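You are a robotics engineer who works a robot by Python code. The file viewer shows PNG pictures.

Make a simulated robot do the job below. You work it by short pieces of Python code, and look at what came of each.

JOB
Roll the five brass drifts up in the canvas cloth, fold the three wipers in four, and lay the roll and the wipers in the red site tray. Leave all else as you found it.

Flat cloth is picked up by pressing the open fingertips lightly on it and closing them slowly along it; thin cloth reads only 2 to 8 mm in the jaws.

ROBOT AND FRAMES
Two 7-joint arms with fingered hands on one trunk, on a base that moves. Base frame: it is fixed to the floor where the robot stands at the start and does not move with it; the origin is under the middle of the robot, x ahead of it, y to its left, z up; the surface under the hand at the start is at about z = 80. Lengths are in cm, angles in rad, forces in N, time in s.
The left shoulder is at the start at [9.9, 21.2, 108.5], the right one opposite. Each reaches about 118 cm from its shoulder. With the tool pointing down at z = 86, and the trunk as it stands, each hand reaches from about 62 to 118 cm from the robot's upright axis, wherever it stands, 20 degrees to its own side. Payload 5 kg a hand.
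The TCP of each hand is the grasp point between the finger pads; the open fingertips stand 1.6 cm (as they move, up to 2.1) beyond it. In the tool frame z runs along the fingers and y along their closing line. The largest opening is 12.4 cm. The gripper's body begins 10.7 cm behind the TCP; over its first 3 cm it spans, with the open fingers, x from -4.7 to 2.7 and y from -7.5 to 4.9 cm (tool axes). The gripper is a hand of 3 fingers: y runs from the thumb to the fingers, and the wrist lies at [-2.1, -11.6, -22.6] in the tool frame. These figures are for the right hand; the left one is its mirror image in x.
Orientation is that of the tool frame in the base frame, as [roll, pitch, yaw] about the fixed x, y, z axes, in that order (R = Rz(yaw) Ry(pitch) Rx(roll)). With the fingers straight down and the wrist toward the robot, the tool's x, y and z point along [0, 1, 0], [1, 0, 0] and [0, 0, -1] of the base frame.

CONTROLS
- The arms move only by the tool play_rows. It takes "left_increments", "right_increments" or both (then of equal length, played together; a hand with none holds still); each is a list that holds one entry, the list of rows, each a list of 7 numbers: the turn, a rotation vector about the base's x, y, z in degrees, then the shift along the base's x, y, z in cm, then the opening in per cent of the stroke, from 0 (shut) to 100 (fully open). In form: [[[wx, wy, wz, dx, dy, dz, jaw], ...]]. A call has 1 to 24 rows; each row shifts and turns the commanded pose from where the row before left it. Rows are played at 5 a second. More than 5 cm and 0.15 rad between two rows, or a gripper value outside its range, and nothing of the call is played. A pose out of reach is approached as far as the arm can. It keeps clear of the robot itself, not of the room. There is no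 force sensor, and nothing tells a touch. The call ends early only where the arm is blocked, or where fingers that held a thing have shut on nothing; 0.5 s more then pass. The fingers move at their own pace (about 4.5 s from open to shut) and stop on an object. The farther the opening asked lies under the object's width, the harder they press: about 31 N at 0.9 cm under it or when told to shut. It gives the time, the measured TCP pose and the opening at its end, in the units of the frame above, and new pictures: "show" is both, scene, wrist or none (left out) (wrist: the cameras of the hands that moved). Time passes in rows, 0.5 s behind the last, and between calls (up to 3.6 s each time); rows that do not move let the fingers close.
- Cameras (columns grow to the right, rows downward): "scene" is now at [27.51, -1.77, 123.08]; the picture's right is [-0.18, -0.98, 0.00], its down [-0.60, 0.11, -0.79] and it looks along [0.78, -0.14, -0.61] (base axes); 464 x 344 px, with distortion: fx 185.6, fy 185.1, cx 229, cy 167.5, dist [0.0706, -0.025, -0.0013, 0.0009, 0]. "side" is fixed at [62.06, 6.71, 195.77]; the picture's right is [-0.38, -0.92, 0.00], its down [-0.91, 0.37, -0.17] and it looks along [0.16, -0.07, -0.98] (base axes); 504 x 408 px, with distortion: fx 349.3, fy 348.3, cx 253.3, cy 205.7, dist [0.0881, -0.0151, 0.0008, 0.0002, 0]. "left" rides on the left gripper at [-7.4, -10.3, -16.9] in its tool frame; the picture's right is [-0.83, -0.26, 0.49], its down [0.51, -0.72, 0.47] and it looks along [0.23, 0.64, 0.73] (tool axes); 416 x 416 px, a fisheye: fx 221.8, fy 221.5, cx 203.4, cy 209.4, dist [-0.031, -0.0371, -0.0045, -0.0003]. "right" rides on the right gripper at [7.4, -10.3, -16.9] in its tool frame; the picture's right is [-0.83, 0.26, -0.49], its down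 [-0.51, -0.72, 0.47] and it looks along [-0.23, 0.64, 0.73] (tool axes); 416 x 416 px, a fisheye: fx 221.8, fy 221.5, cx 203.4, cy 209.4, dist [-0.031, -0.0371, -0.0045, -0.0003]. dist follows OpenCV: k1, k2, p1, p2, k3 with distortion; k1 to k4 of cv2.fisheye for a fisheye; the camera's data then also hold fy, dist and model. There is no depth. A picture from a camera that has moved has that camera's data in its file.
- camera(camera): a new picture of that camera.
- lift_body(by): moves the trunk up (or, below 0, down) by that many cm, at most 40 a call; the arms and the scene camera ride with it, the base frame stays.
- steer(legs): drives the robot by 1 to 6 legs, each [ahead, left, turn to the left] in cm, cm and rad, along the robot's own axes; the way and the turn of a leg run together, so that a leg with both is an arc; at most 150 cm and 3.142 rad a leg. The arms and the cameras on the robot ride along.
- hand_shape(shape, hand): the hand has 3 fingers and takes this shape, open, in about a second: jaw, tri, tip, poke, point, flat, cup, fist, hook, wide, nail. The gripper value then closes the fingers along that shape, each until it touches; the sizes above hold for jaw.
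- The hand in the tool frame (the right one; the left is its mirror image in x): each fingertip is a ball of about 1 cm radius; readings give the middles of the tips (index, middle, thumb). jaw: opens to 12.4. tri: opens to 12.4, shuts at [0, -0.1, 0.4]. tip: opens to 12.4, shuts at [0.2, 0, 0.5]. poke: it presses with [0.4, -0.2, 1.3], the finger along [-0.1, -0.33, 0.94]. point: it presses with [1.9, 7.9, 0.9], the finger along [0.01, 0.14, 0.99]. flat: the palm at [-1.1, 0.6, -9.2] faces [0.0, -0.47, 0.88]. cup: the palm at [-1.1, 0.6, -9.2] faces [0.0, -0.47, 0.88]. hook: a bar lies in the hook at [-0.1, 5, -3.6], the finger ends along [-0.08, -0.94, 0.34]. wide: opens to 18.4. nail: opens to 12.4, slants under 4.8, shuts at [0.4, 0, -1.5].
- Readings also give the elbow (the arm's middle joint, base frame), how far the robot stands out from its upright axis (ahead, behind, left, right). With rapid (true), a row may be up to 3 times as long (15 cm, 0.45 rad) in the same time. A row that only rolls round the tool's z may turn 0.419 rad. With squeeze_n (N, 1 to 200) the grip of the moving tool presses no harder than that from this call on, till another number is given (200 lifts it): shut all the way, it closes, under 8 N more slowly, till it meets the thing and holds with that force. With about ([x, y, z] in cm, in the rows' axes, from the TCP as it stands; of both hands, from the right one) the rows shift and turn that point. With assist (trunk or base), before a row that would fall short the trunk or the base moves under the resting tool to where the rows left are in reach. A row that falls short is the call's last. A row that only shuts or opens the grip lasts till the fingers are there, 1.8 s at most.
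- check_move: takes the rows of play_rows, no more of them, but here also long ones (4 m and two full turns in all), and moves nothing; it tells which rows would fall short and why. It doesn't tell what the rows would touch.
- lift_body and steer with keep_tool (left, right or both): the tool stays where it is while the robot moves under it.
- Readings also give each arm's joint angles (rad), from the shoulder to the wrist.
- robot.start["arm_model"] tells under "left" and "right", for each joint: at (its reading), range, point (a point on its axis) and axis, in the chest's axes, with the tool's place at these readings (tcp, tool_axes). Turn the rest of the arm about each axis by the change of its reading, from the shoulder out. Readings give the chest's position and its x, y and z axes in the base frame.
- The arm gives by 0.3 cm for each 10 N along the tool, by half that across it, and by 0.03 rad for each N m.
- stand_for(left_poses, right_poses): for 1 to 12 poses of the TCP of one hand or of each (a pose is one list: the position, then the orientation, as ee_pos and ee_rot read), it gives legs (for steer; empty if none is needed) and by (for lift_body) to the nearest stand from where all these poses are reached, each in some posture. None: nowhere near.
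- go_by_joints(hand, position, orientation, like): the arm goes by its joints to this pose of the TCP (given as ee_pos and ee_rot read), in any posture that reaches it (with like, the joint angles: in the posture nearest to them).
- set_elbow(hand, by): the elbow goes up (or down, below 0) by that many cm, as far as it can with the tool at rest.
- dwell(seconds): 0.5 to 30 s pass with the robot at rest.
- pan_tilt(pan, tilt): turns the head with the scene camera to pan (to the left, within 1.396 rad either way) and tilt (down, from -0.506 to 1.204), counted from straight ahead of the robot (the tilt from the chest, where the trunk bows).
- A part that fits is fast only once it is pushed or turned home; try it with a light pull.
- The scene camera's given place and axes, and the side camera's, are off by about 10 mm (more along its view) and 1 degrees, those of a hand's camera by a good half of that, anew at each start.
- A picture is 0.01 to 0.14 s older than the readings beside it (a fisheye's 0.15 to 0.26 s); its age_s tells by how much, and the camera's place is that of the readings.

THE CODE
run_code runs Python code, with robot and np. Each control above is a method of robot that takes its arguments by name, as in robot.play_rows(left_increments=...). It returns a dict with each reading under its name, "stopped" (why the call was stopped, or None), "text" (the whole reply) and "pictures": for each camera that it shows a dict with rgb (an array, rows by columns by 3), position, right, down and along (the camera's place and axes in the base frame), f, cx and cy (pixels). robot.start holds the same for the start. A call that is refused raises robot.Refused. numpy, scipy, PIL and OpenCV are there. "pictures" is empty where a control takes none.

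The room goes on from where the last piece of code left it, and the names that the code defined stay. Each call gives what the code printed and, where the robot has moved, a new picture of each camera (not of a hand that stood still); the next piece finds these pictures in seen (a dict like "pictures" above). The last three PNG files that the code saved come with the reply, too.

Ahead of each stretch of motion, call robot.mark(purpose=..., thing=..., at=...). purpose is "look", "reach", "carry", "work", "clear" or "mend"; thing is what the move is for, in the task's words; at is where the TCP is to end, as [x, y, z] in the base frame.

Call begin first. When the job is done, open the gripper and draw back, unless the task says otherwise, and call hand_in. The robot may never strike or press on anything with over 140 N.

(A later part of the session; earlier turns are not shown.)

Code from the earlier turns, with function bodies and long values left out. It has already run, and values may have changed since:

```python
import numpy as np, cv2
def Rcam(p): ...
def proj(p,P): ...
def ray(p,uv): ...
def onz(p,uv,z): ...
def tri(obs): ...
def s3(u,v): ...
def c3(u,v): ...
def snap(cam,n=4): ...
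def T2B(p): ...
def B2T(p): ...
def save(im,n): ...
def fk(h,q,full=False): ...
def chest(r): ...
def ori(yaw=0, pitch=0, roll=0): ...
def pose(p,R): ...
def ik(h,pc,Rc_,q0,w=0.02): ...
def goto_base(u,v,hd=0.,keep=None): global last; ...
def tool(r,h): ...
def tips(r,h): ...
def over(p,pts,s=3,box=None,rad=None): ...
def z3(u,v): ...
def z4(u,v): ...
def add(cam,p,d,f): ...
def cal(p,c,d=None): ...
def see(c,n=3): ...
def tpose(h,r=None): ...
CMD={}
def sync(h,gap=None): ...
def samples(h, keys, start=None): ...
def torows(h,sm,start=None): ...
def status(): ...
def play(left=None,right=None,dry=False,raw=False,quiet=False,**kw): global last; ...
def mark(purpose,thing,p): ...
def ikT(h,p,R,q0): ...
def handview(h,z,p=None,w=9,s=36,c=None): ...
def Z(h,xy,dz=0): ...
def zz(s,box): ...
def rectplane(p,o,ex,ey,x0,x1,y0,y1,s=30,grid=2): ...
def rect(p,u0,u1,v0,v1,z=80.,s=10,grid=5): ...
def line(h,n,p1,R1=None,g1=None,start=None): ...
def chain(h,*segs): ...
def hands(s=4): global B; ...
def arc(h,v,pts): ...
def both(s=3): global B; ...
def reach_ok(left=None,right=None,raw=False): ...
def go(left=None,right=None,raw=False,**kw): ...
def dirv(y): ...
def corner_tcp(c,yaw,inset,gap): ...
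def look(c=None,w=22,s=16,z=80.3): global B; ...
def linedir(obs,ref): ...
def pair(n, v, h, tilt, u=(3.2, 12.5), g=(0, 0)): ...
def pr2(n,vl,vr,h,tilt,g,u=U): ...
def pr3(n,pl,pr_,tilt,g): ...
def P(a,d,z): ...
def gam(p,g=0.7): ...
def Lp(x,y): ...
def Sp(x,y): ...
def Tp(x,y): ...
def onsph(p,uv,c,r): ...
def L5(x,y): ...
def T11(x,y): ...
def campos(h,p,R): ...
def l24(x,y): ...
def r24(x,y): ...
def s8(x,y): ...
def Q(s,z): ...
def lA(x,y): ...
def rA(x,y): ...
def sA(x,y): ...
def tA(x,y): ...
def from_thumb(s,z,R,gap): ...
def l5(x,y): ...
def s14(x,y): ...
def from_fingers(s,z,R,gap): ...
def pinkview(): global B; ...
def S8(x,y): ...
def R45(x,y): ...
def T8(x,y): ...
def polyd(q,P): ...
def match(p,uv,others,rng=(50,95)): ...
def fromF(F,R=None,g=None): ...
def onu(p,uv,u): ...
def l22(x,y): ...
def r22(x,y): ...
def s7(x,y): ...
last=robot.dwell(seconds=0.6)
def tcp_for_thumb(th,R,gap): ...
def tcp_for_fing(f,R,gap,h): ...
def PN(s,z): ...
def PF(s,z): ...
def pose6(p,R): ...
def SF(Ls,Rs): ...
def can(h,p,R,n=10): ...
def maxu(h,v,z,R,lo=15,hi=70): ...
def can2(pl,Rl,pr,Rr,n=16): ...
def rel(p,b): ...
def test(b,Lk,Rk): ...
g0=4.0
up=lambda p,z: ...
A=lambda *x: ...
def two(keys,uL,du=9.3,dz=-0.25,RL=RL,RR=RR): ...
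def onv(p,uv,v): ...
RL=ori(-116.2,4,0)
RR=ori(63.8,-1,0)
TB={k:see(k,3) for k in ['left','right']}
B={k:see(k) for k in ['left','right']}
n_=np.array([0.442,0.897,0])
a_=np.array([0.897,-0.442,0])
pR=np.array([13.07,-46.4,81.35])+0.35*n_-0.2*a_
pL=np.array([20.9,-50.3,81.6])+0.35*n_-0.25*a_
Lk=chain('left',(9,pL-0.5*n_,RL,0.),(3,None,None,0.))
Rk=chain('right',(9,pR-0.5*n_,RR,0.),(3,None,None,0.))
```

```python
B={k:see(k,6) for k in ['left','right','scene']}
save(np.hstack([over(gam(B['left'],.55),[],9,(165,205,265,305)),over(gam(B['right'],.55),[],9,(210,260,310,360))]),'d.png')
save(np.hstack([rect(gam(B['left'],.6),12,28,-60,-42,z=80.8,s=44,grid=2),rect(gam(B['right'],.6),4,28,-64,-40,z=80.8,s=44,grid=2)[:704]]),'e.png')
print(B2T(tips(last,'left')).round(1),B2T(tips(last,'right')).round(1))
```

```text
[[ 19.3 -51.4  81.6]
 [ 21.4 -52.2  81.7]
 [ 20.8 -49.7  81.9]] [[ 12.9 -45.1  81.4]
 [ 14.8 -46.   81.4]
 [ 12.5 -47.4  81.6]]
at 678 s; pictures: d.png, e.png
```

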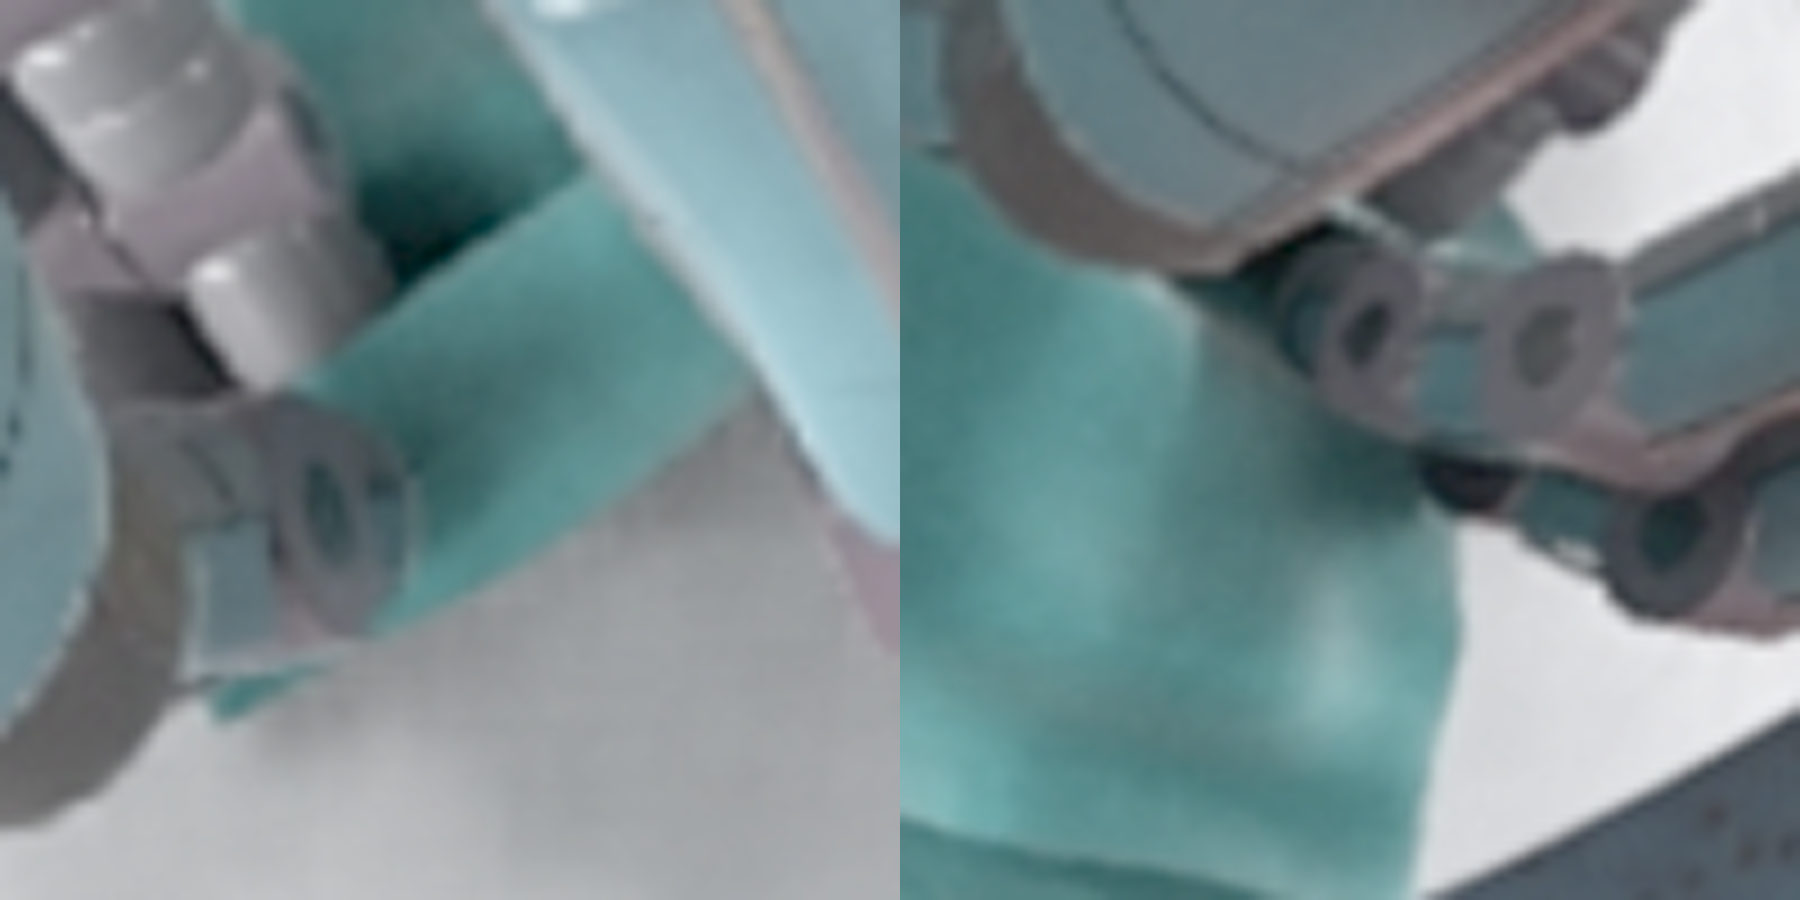

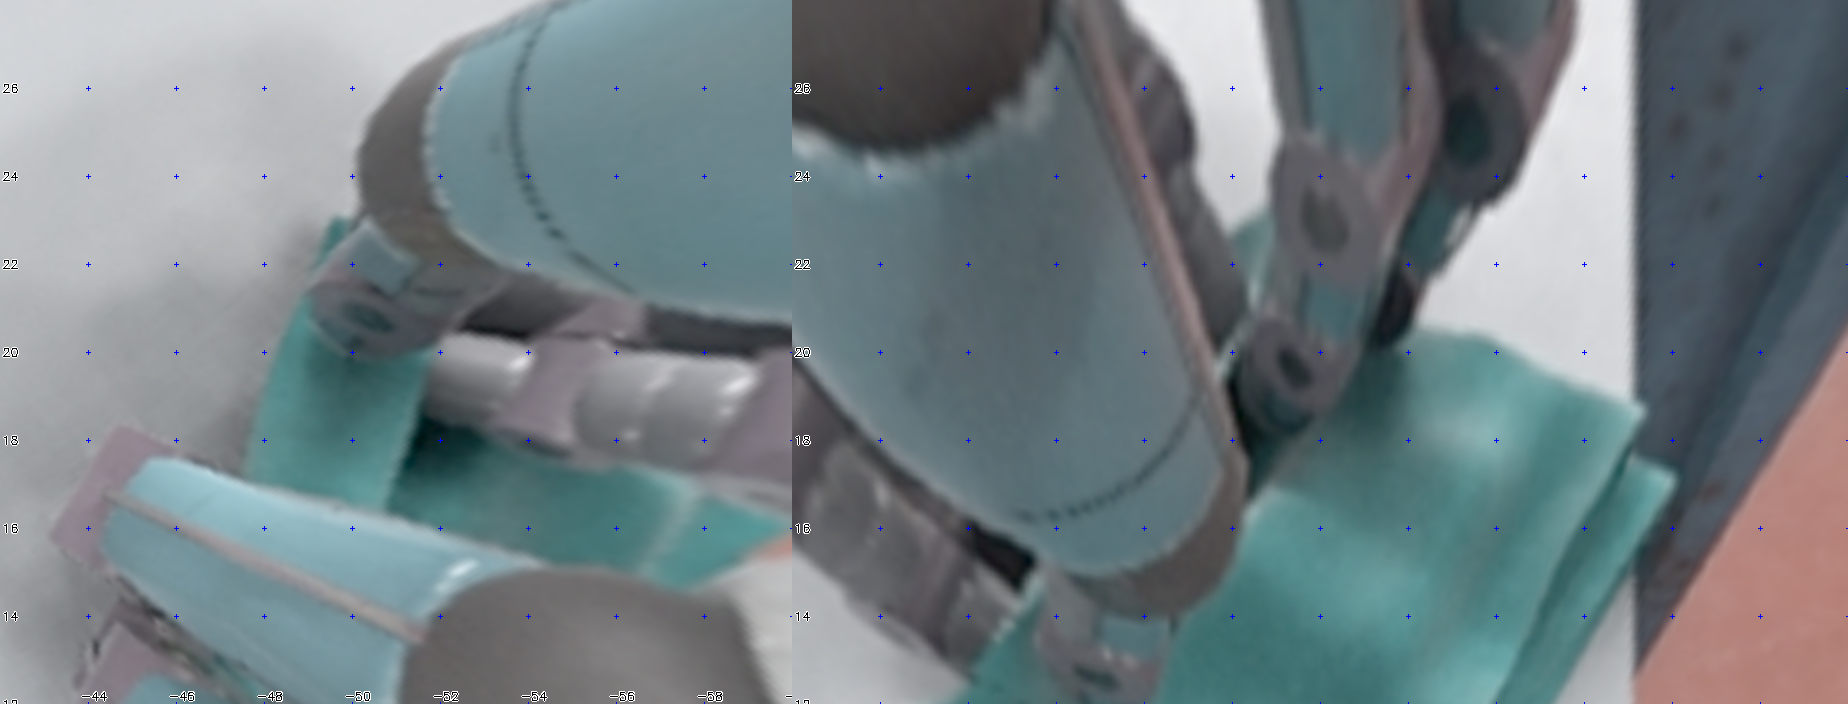

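```python
cL=CMD['left'][0].copy();cR=CMD['right'][0].copy()
go(left=[(5,up(cL-0.3*n_-0.15*a_,85.0),RL,0.)],right=[(5,up(cR-0.3*n_,84.8),RR,0.)])
B={k:see(k,5) for k in ['left','right','scene']}
save(np.hstack([over(gam(B['left'],.55),[],8,(165,205,285,315)),over(gam(B['right'],.55),[],5.5,(110,200,310,360))]),'a.png')
```

```text
left at [ 20.31 -50.66  85.09] err [-0.03 -0.13  0.09] rot [ 0.11 -0.06 -0.25] gap 0.66 tips [-0.9   1.39  0.52  1.6   1.19  0.36 -0.18 -0.83  0.02] q [ 1.53  0.23 -1.48  1.58  1.66 -1.04 -0.84] elb [ 14.48   2.22 108.7 ]
right at [ 12.76 -46.83  84.88] err [ 0.07 -0.11  0.08] rot [ 0.2 -0.1  0. ] gap 0.86 tips [ 0.84  1.26  0.3  -1.6   1.21  0.39 -0.04 -0.96  0.  ] q [ 1.42  1.3  -1.52  2.28  1.23 -0.69 -0.13] elb [-15.01 -92.39 120.21]
at 680 s; pictures: scene, right, left, side
```

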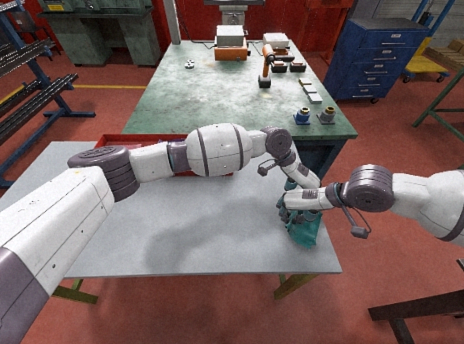

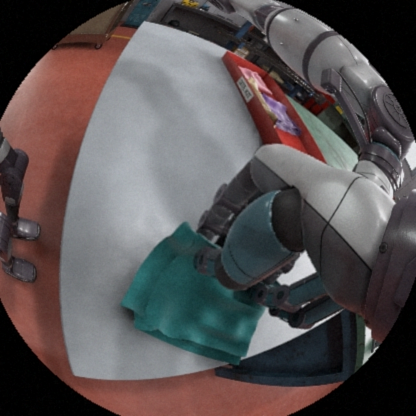

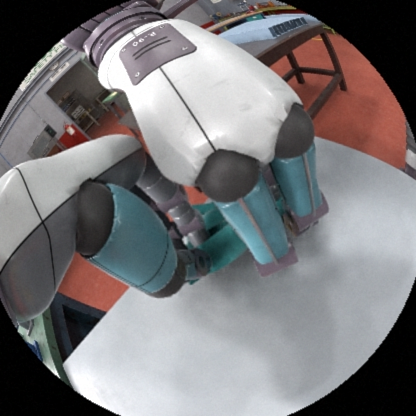

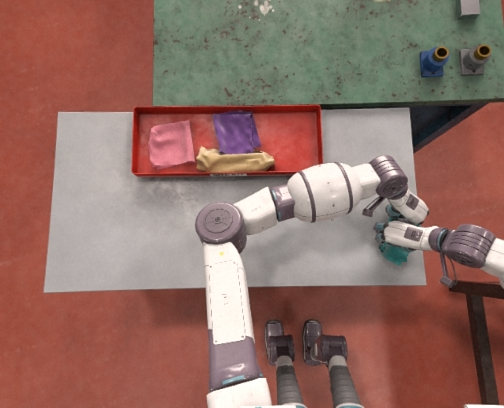

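```python
save(np.hstack([over(gam(B['left'],.55),[],7,(165,195,285,305)),over(gam(B['right'],.55),[],5,(110,212,310,366))]),'f.png')
save(over(gam(B['scene'],.6),[],12,(265,175,335,255)),'g.png')
```

```text
at 680 s; pictures: f.png, g.png
```

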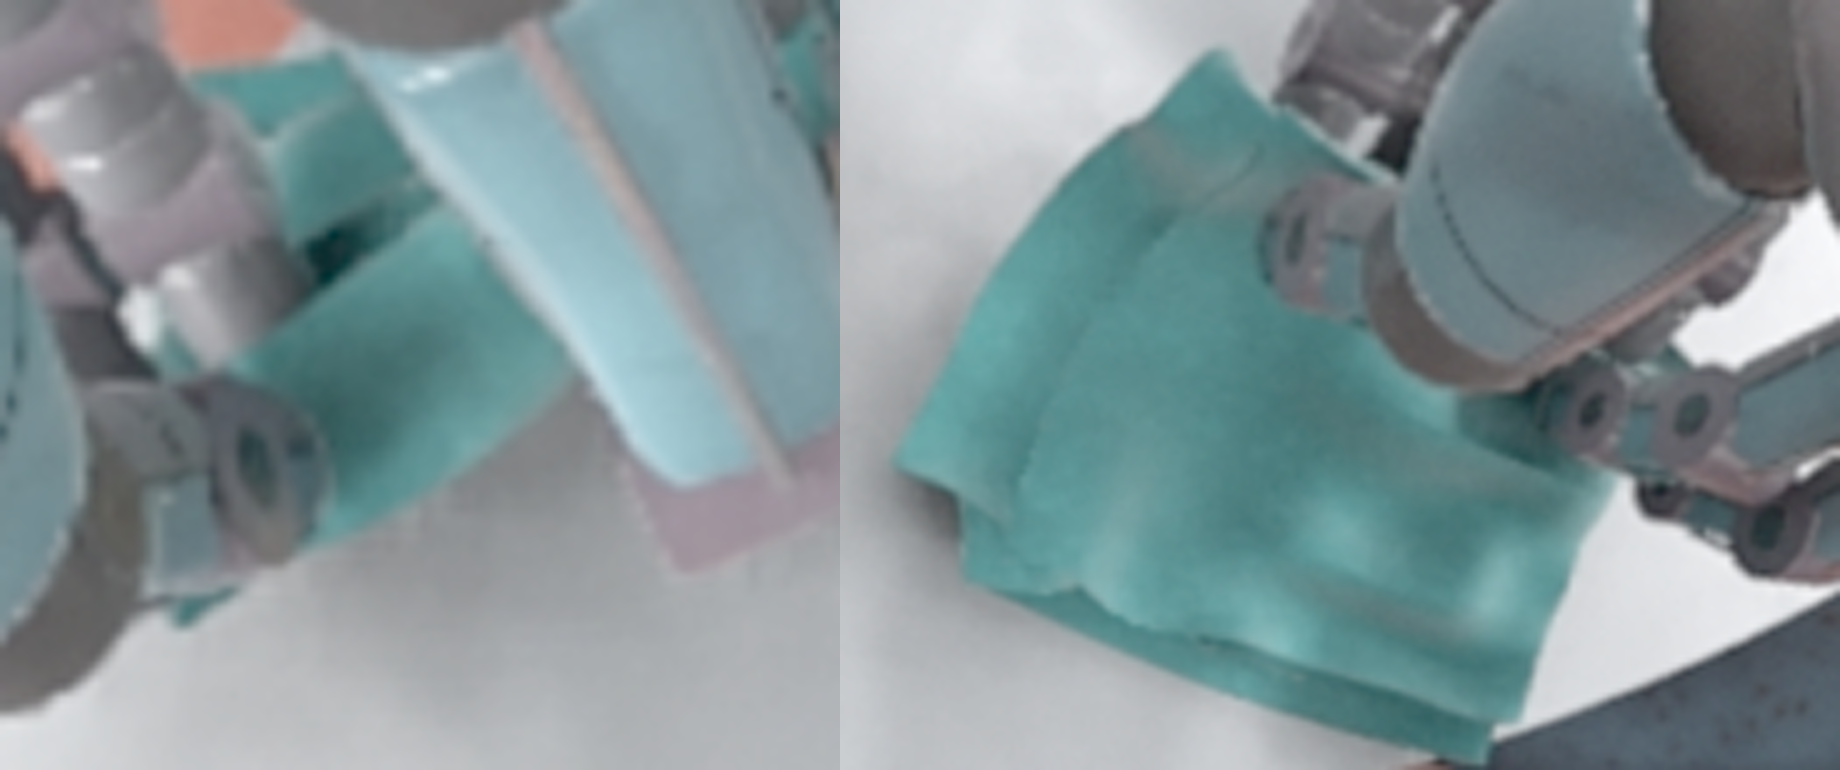

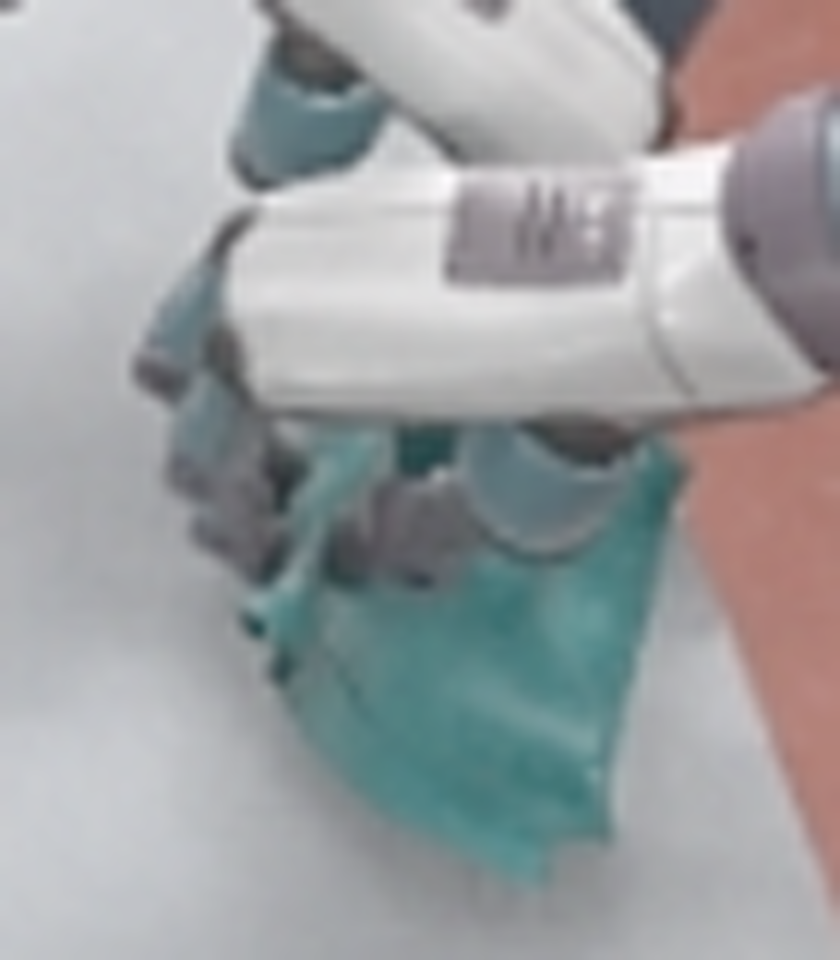

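```python
Rk=[(4,np.array([12.9,-47.3,89.5]),ori(66,0,0),0.),(9,np.array([19,-44,97.]),ori(86,1,0),0.)]
Lk=[(4,np.array([20.6,-50.8,89.7]),ori(-114,3,0),0.),(9,np.array([27.5,-44.5,97.2]),ori(-94,2,0),0.)]
go(left=Lk,right=Rk)
B={k:see(k,4) for k in ['left','right','scene']}
save(np.hstack([over(gam(B['left'],.6),[],4,(150,160,350,360)),over(gam(B['right'],.6),[],4,(100,190,300,390))]),'a.png')
save(over(gam(B['scene'],.6),[],10,(255,130,345,220)),'b.png')
```

```text
left at [ 27.52 -44.71  97.29] err [ 0.02 -0.21  0.09] rot [-0.2   0.19 -0.11] gap 0.66 tips [-0.9   1.39  0.52  1.67  1.13  0.34 -0.11 -0.79  0.09] q [ 1.69  0.38 -1.41  1.71  1.57 -1.02 -0.4 ] elb [ 15.65   9.12 116.3 ]
right at [ 18.99 -44.09  96.98] err [-0.01 -0.09 -0.02] rot [0.02 0.11 0.03] gap 0.86 tips [ 0.84  1.26  0.3  -1.6   1.21  0.39 -0.02 -1.03  0.18] q [ 1.64  1.17 -1.41  2.13  1.79 -0.97 -0.68] elb [ -8.12 -90.04 122.06]
at 686 s; pictures: scene, right, left, side, a.png, b.png
```

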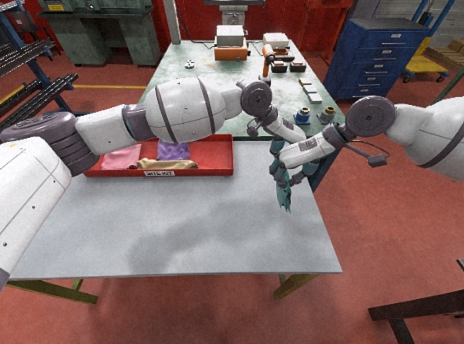

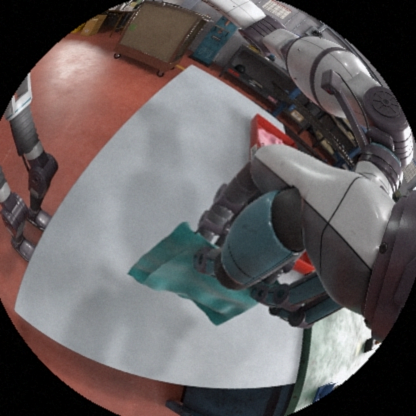

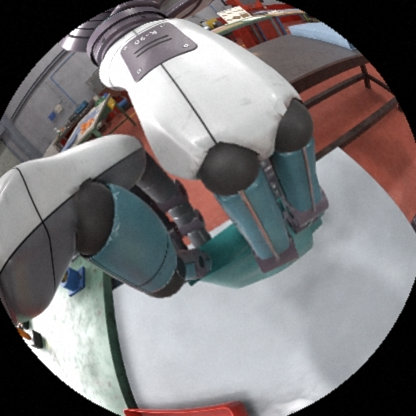

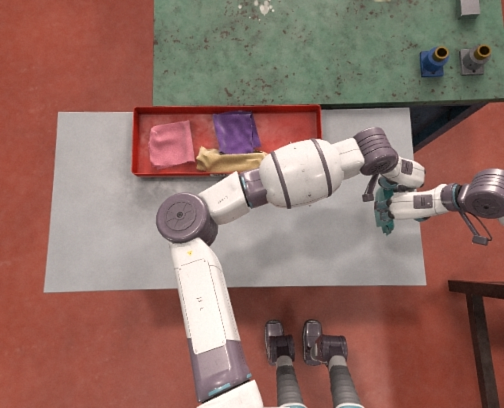

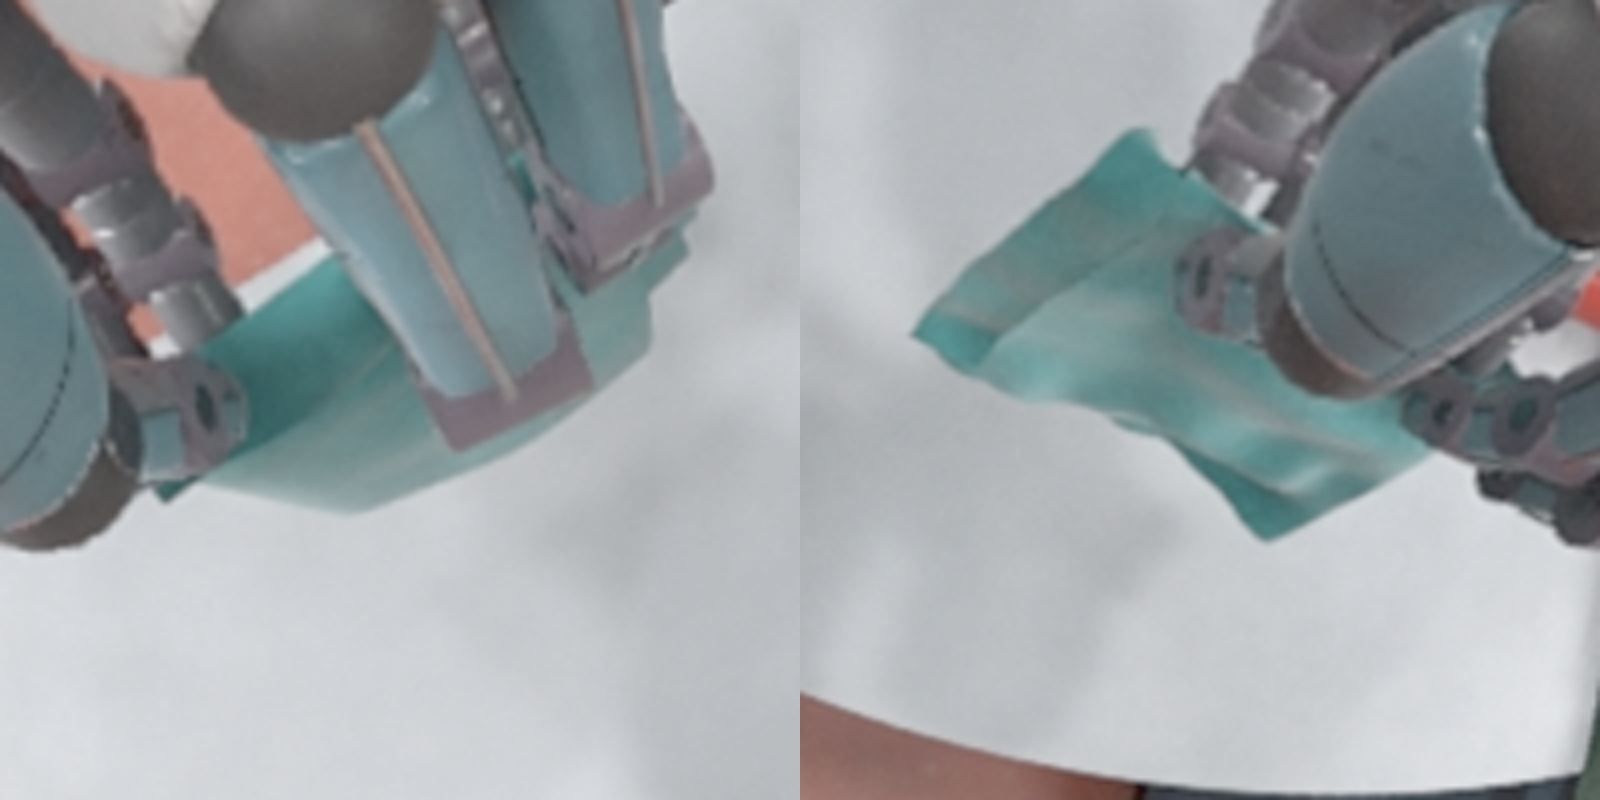

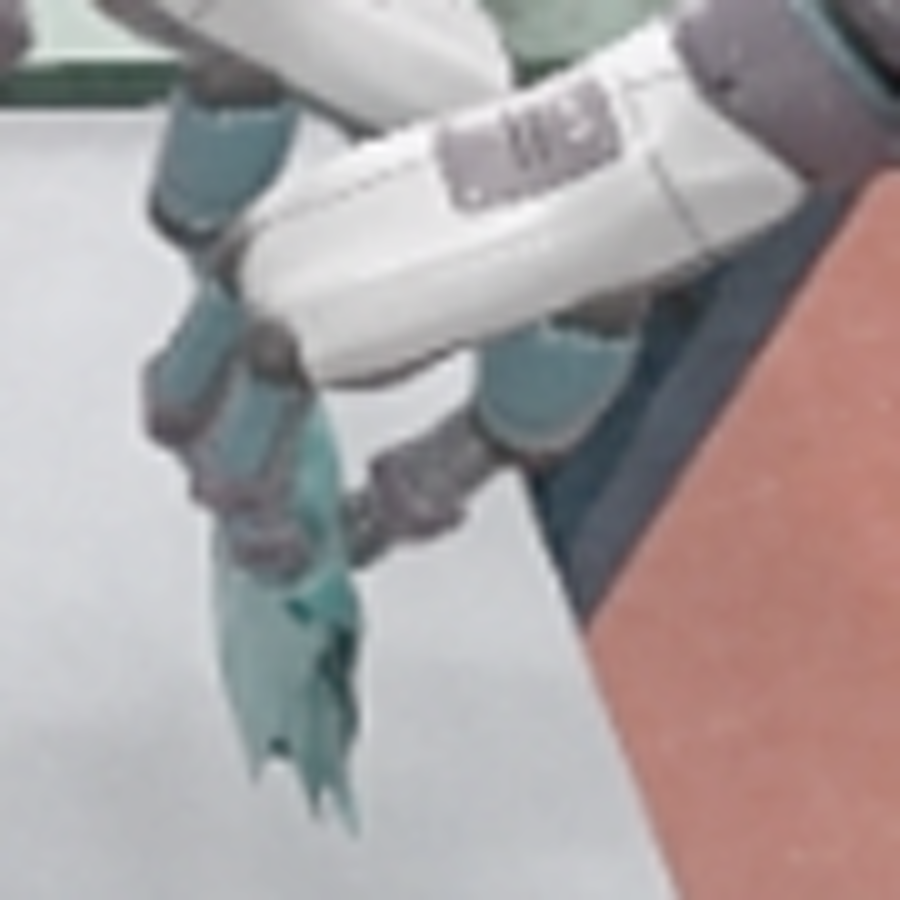

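```python
RL=ori(-90,2,0);RR=ori(90,0,0)
keys=[(8,-6,-37.5,95.8),(4,0,-34.3,93.8),(6,0,-28.3,91.2),(6,0,-21.8,89.0),(6,0,-16.0,87.6)]
Rk=[(n,np.array([46.1+x,v,z-0.2]),RR,0.) for n,x,v,z in keys];Lk=[(n,np.array([54.7+x,v+0.2,z]),RL,0.) for n,x,v,z in keys]
play(left=Lk,right=Rk,dry=True)
go(left=Lk,right=Rk)
B={k:see(k,3) for k in ['left','right','scene','side']}
save(np.hstack([over(gam(B['left'],.6),[],4,(150,130,380,360)),over(gam(B['right'],.6),[],4,(70,186,300,416))]),'d.png')
save(over(gam(B['scene'],.7),[],10,(165,100,265,185)),'e.png')
```

```text
left 30 rows, max step 3.77 0.009
right 30 rows, max step 3.71 0.009
every row is in reach
left fingertips at the last pose, as now bent (base frame): [[102.3, -21.6, 87.2], [104.8, -22.3, 87.3], [103.9, -19.9, 87.5]]
right fingertips at the last pose, as now bent (base frame): [[95.2, -16.2, 87.0], [97.6, -17.1, 87.0], [95.2, -18.5, 87.3]]
left at [ 54.68 -16.    87.65] err [-0.02 -0.2   0.05] rot [ 0.02  0.11 -0.04] gap 0.66 tips [-0.9   1.39  0.52  1.67  1.13  0.34 -0.11 -0.79  0.09] q [ 1.63  0.39 -1.23  0.81  1.85 -1.28 -1.31] elb [ 14.85   9.76 114.31]
right at [ 46.15 -16.14  87.4 ] err [ 0.05 -0.14  0.  ] rot [-0.03  0.11 -0.24] gap 0.84 tips [ 0.84  1.26  0.3  -1.56  1.26  0.34 -0.02 -1.03  0.18] q [ 1.68  0.29 -1.46  1.13  1.8  -1.02 -0.9 ] elb [ 16.1  -57.7  115.29]
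at 693 s; pictures: scene, right, left, side, d.png, e.png
```

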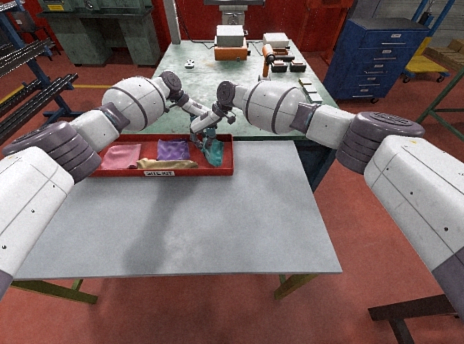

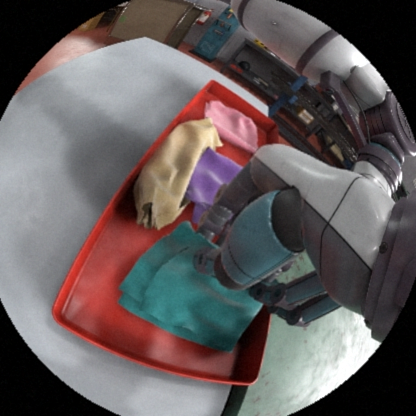

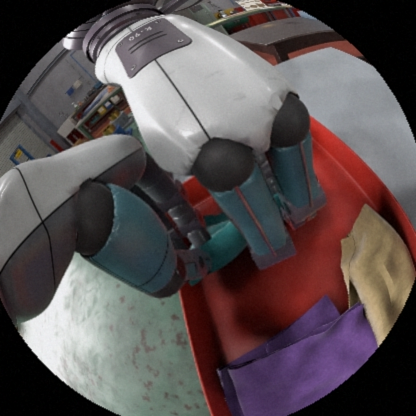

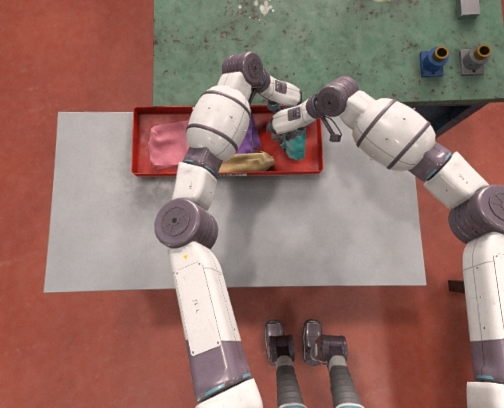

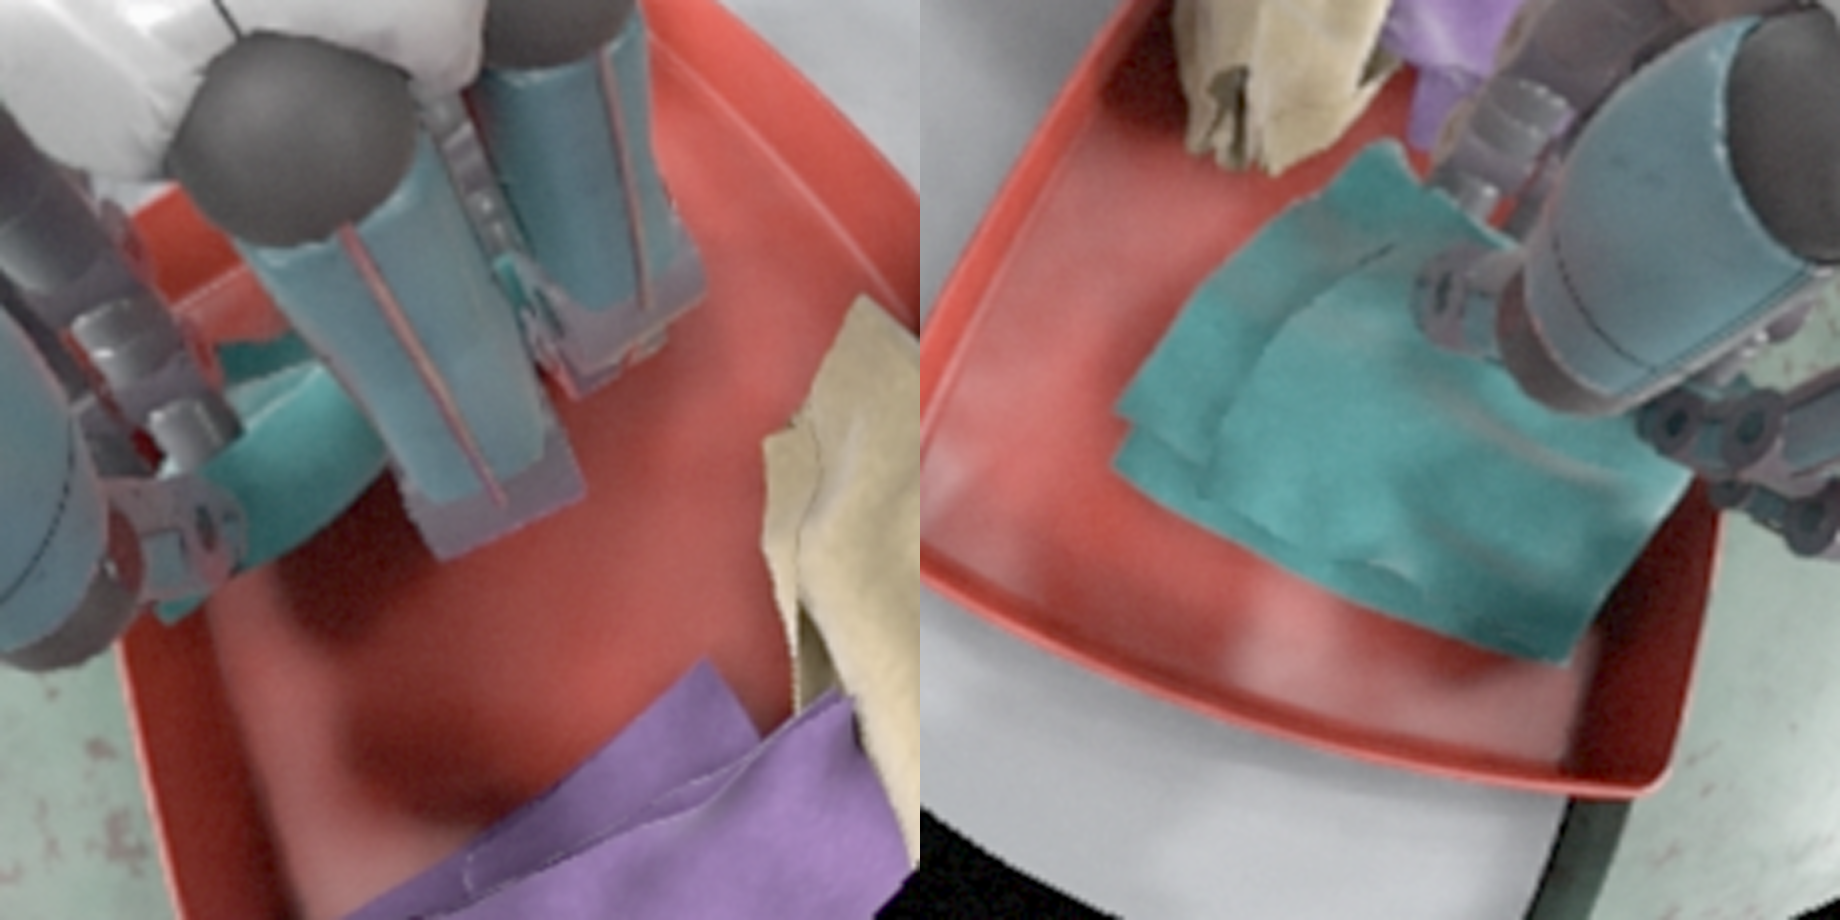

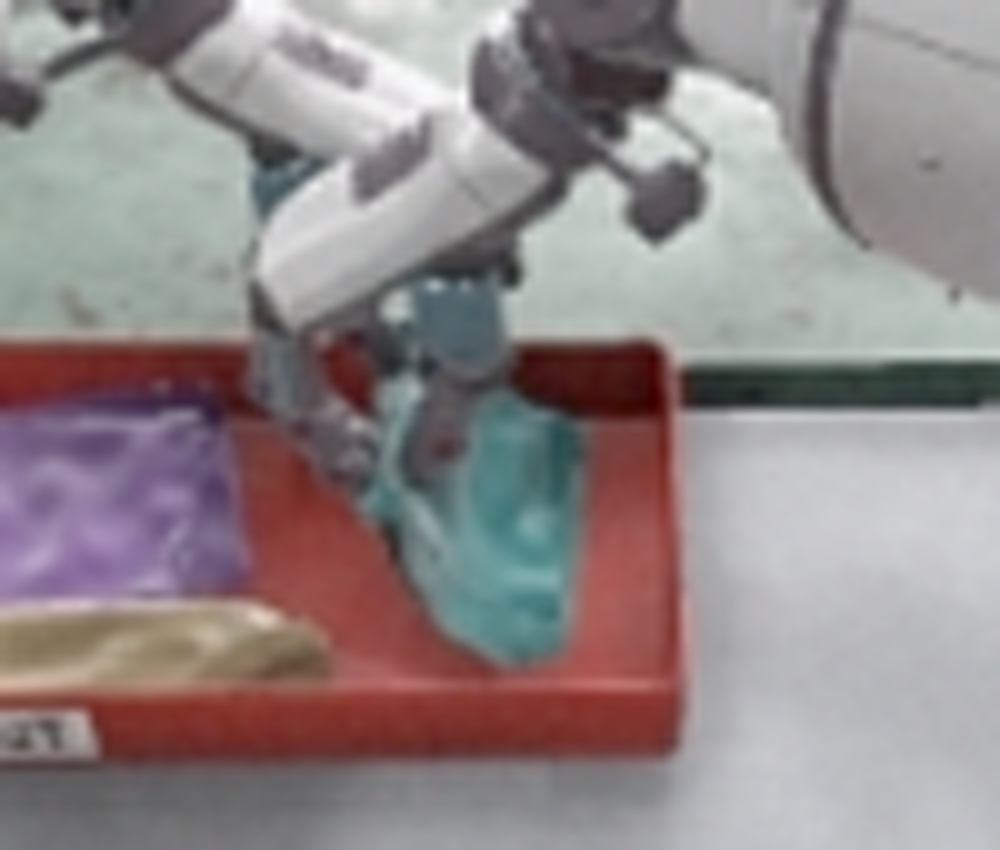

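```python
Lk=[(8,np.array([54.6,-14.6,83.4]),ori(-90,20,0),0.)]
Rk=[(8,np.array([46.0,-15.0,83.1]),ori(90,-20,0),0.)]
go(left=Lk,right=Rk)
B={k:see(k,3) for k in ['left','right','scene','side']}
save(np.hstack([over(gam(B['left'],.6),[],4,(150,130,380,360)),over(gam(B['right'],.6),[],4,(70,186,300,416))]),'a.png')
save(np.hstack([rect(gam(B['right'],.7),34,60,-32,-6,z=81,s=28,grid=2),over(gam(B['scene'],.7),[],8.565,(165,100,265,185))[:728]]),'b.png')
```

```text
left at [ 54.56 -14.74  83.49] err [-0.04 -0.14  0.09] rot [-0.09  0.11 -0.1 ] gap 0.66 tips [-0.9   1.39  0.52  1.56  1.25  0.44 -0.02 -0.69  0.17] q [ 1.51  0.35 -1.03  0.58  2.05 -1.34 -1.62] elb [ 13.59   8.1  109.92]
right at [ 46.01 -15.12  83.13] err [ 0.01 -0.12  0.03] rot [ 0.03  0.17 -0.13] gap 0.77 tips [ 0.99  1.08  0.35 -1.64  1.13  0.41  0.13 -1.03  0.15] q [ 1.75  0.11 -1.64  0.97  1.65 -1.15 -0.76] elb [ 17.82 -49.19 117.71]
at 695 s; pictures: scene, right, left, side, a.png, b.png
```

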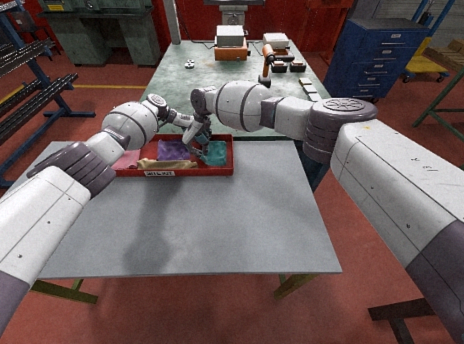

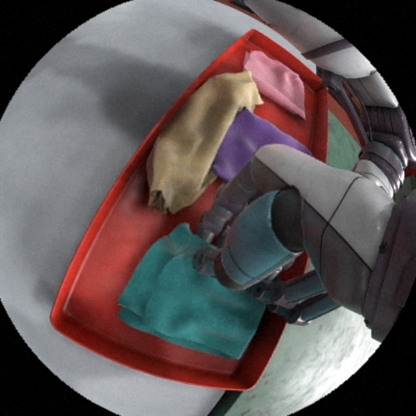

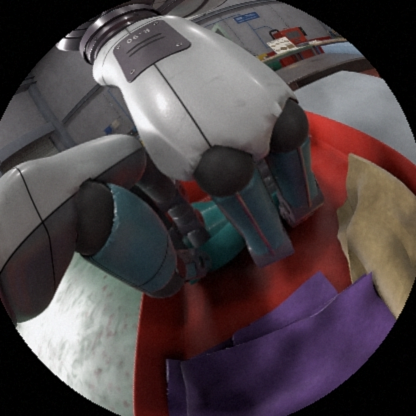

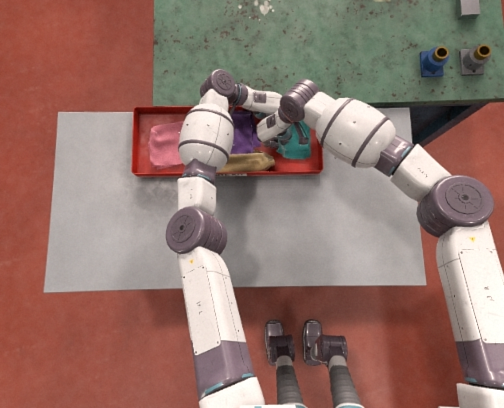

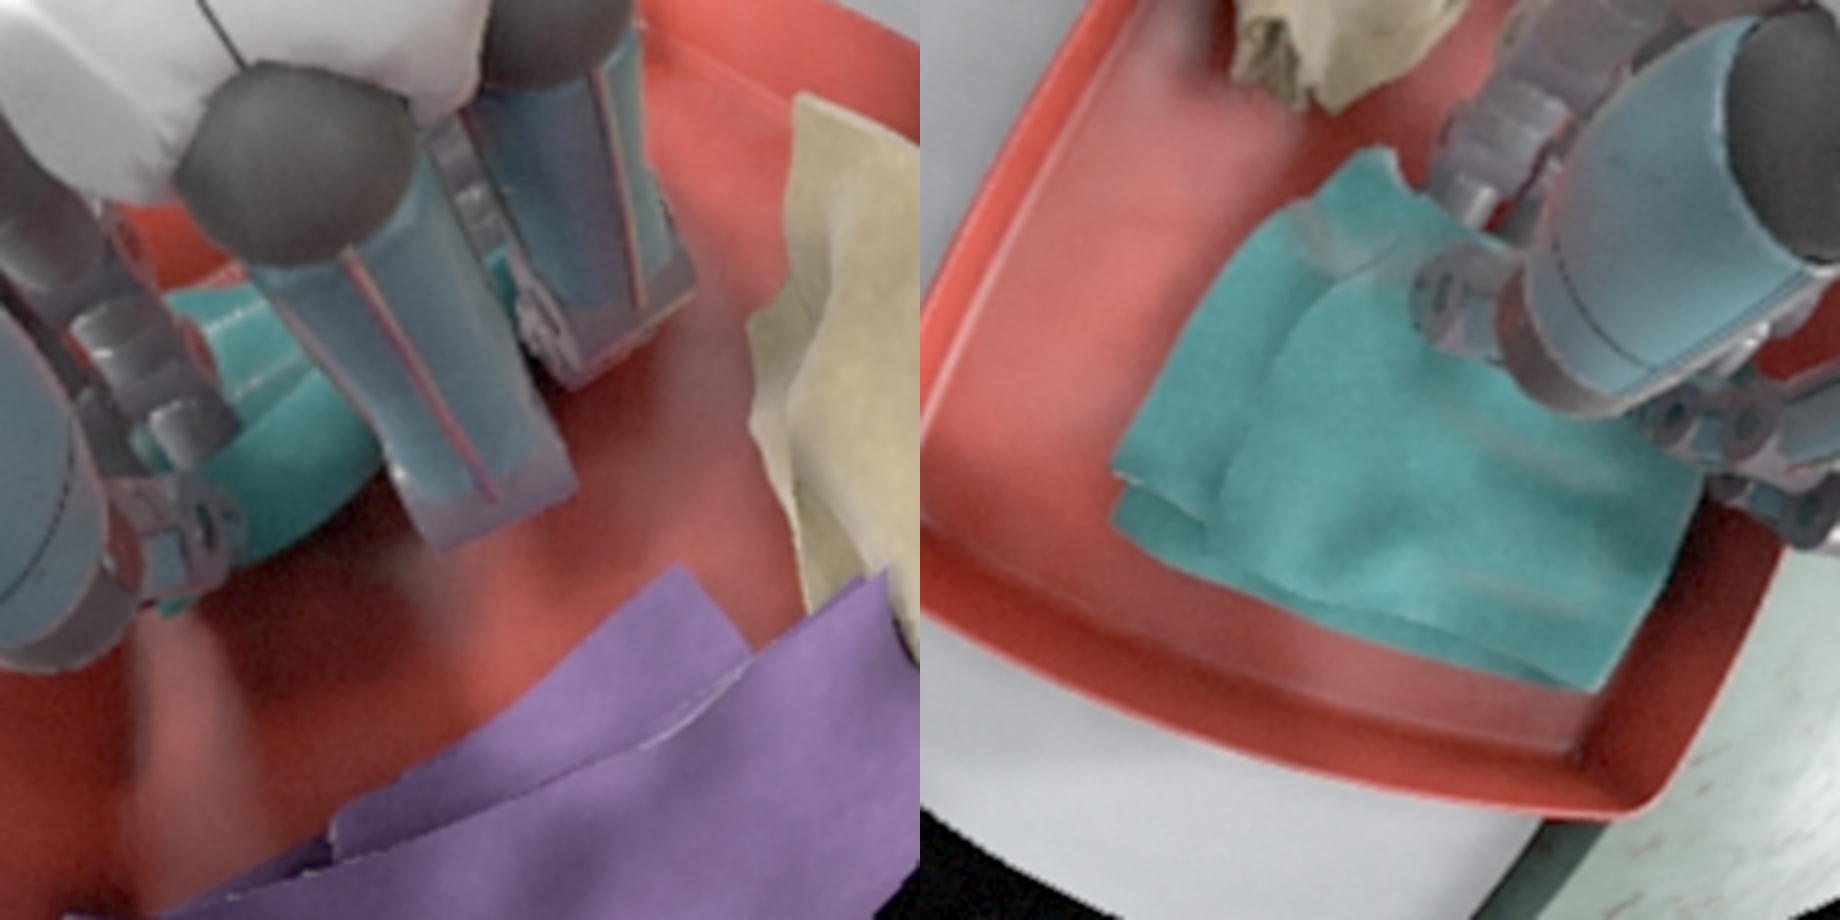

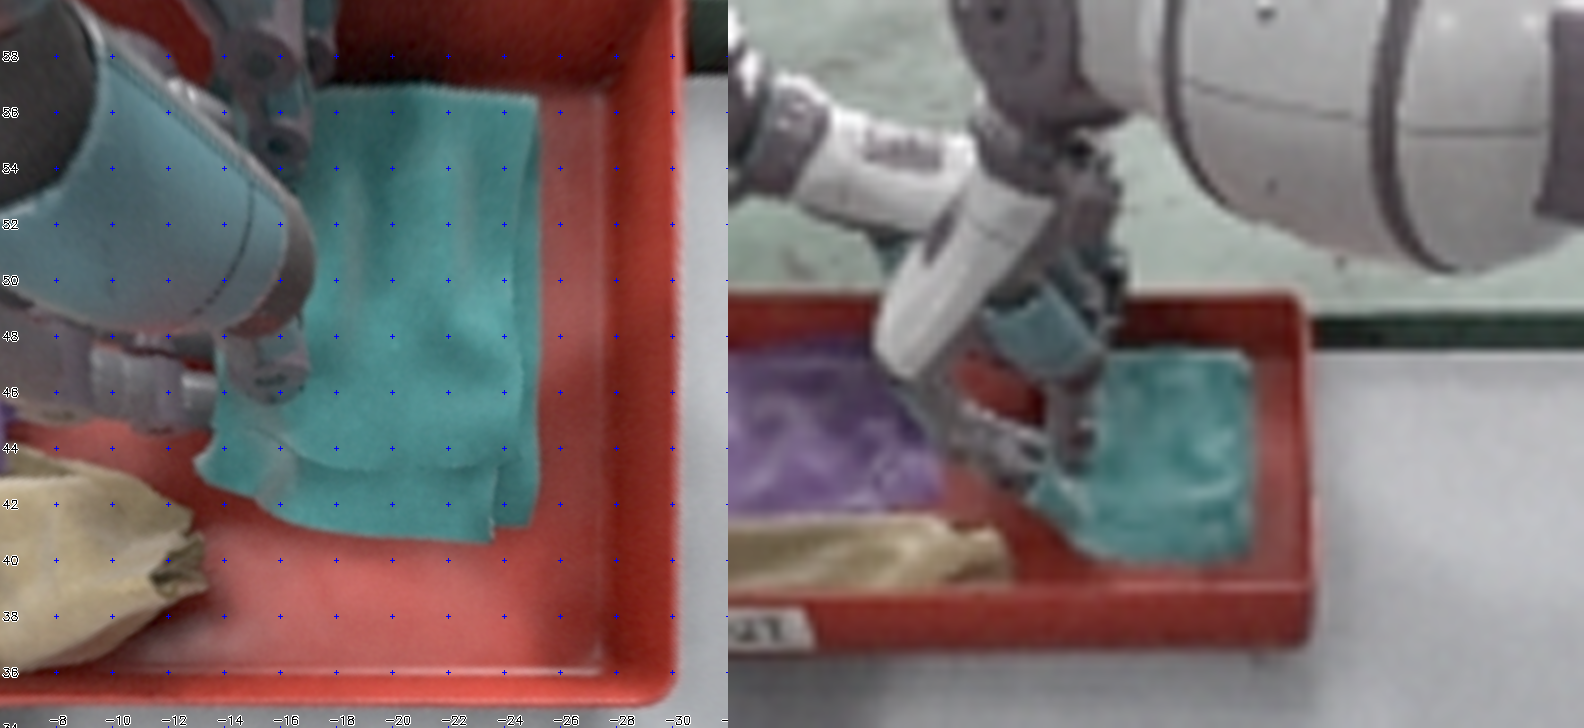

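```python
mark('clear','teal wiper',(46,-14,92))
Lk=[(5,np.array([54.6,-14.2,84.1]),ori(-90,21,0),(2.8,)),(4,np.array([54.6,-13.5,87.0]),ori(-90,18,0),2.8),(5,np.array([53.5,-12,93.]),ori(-90,6,0),4.)]
Rk=[(5,np.array([46.0,-14.6,83.8]),ori(90,-21,0),(2.8,)),(4,np.array([46.0,-13.9,86.7]),ori(90,-18,0),2.8),(5,np.array([44.3,-15,93.]),ori(90,-6,0),4.)]
try: go(left=Lk,right=Rk)
except RuntimeError: pass
B={k:see(k,4) for k in ['left','right','scene','side']}
save(np.hstack([over(gam(B['left'],.6),[],4,(150,150,400,400)),over(gam(B['right'],.6),[],4,(70,130,300,380))]),'d.png')
save(np.hstack([rect(gam(B['right'],.7),34,60,-32,-6,z=81,s=28,grid=2),over(gam(B['scene'],.7),[],8.565,(145,100,245,185))[:728]]),'e.png')
```

```text
left at [ 53.54 -12.11  93.01] err [ 0.04 -0.11  0.01] rot [ 0.18 -0.   -0.04] gap 3.85 tips [-0.86  2.97  0.52  1.6   3.05  0.53 -0.01 -2.98  0.41] q [ 1.63  0.49 -1.17  0.92  1.91 -1.32 -1.29] elb [ 13.31  14.54 115.5 ]
right at [ 44.26 -15.14  93.03] err [-0.04 -0.14  0.03] rot [ 0.01 -0.11  0.04] gap 3.59 tips [ 0.91  3.    0.4  -1.64  2.98  0.45 -0.16 -3.13  0.39] q [ 1.77  0.28 -1.5   1.22  1.74 -1.09 -0.74] elb [ 17.19 -57.48 119.7 ]
at 699 s; pictures: scene, right, left, side, d.png, e.png
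```

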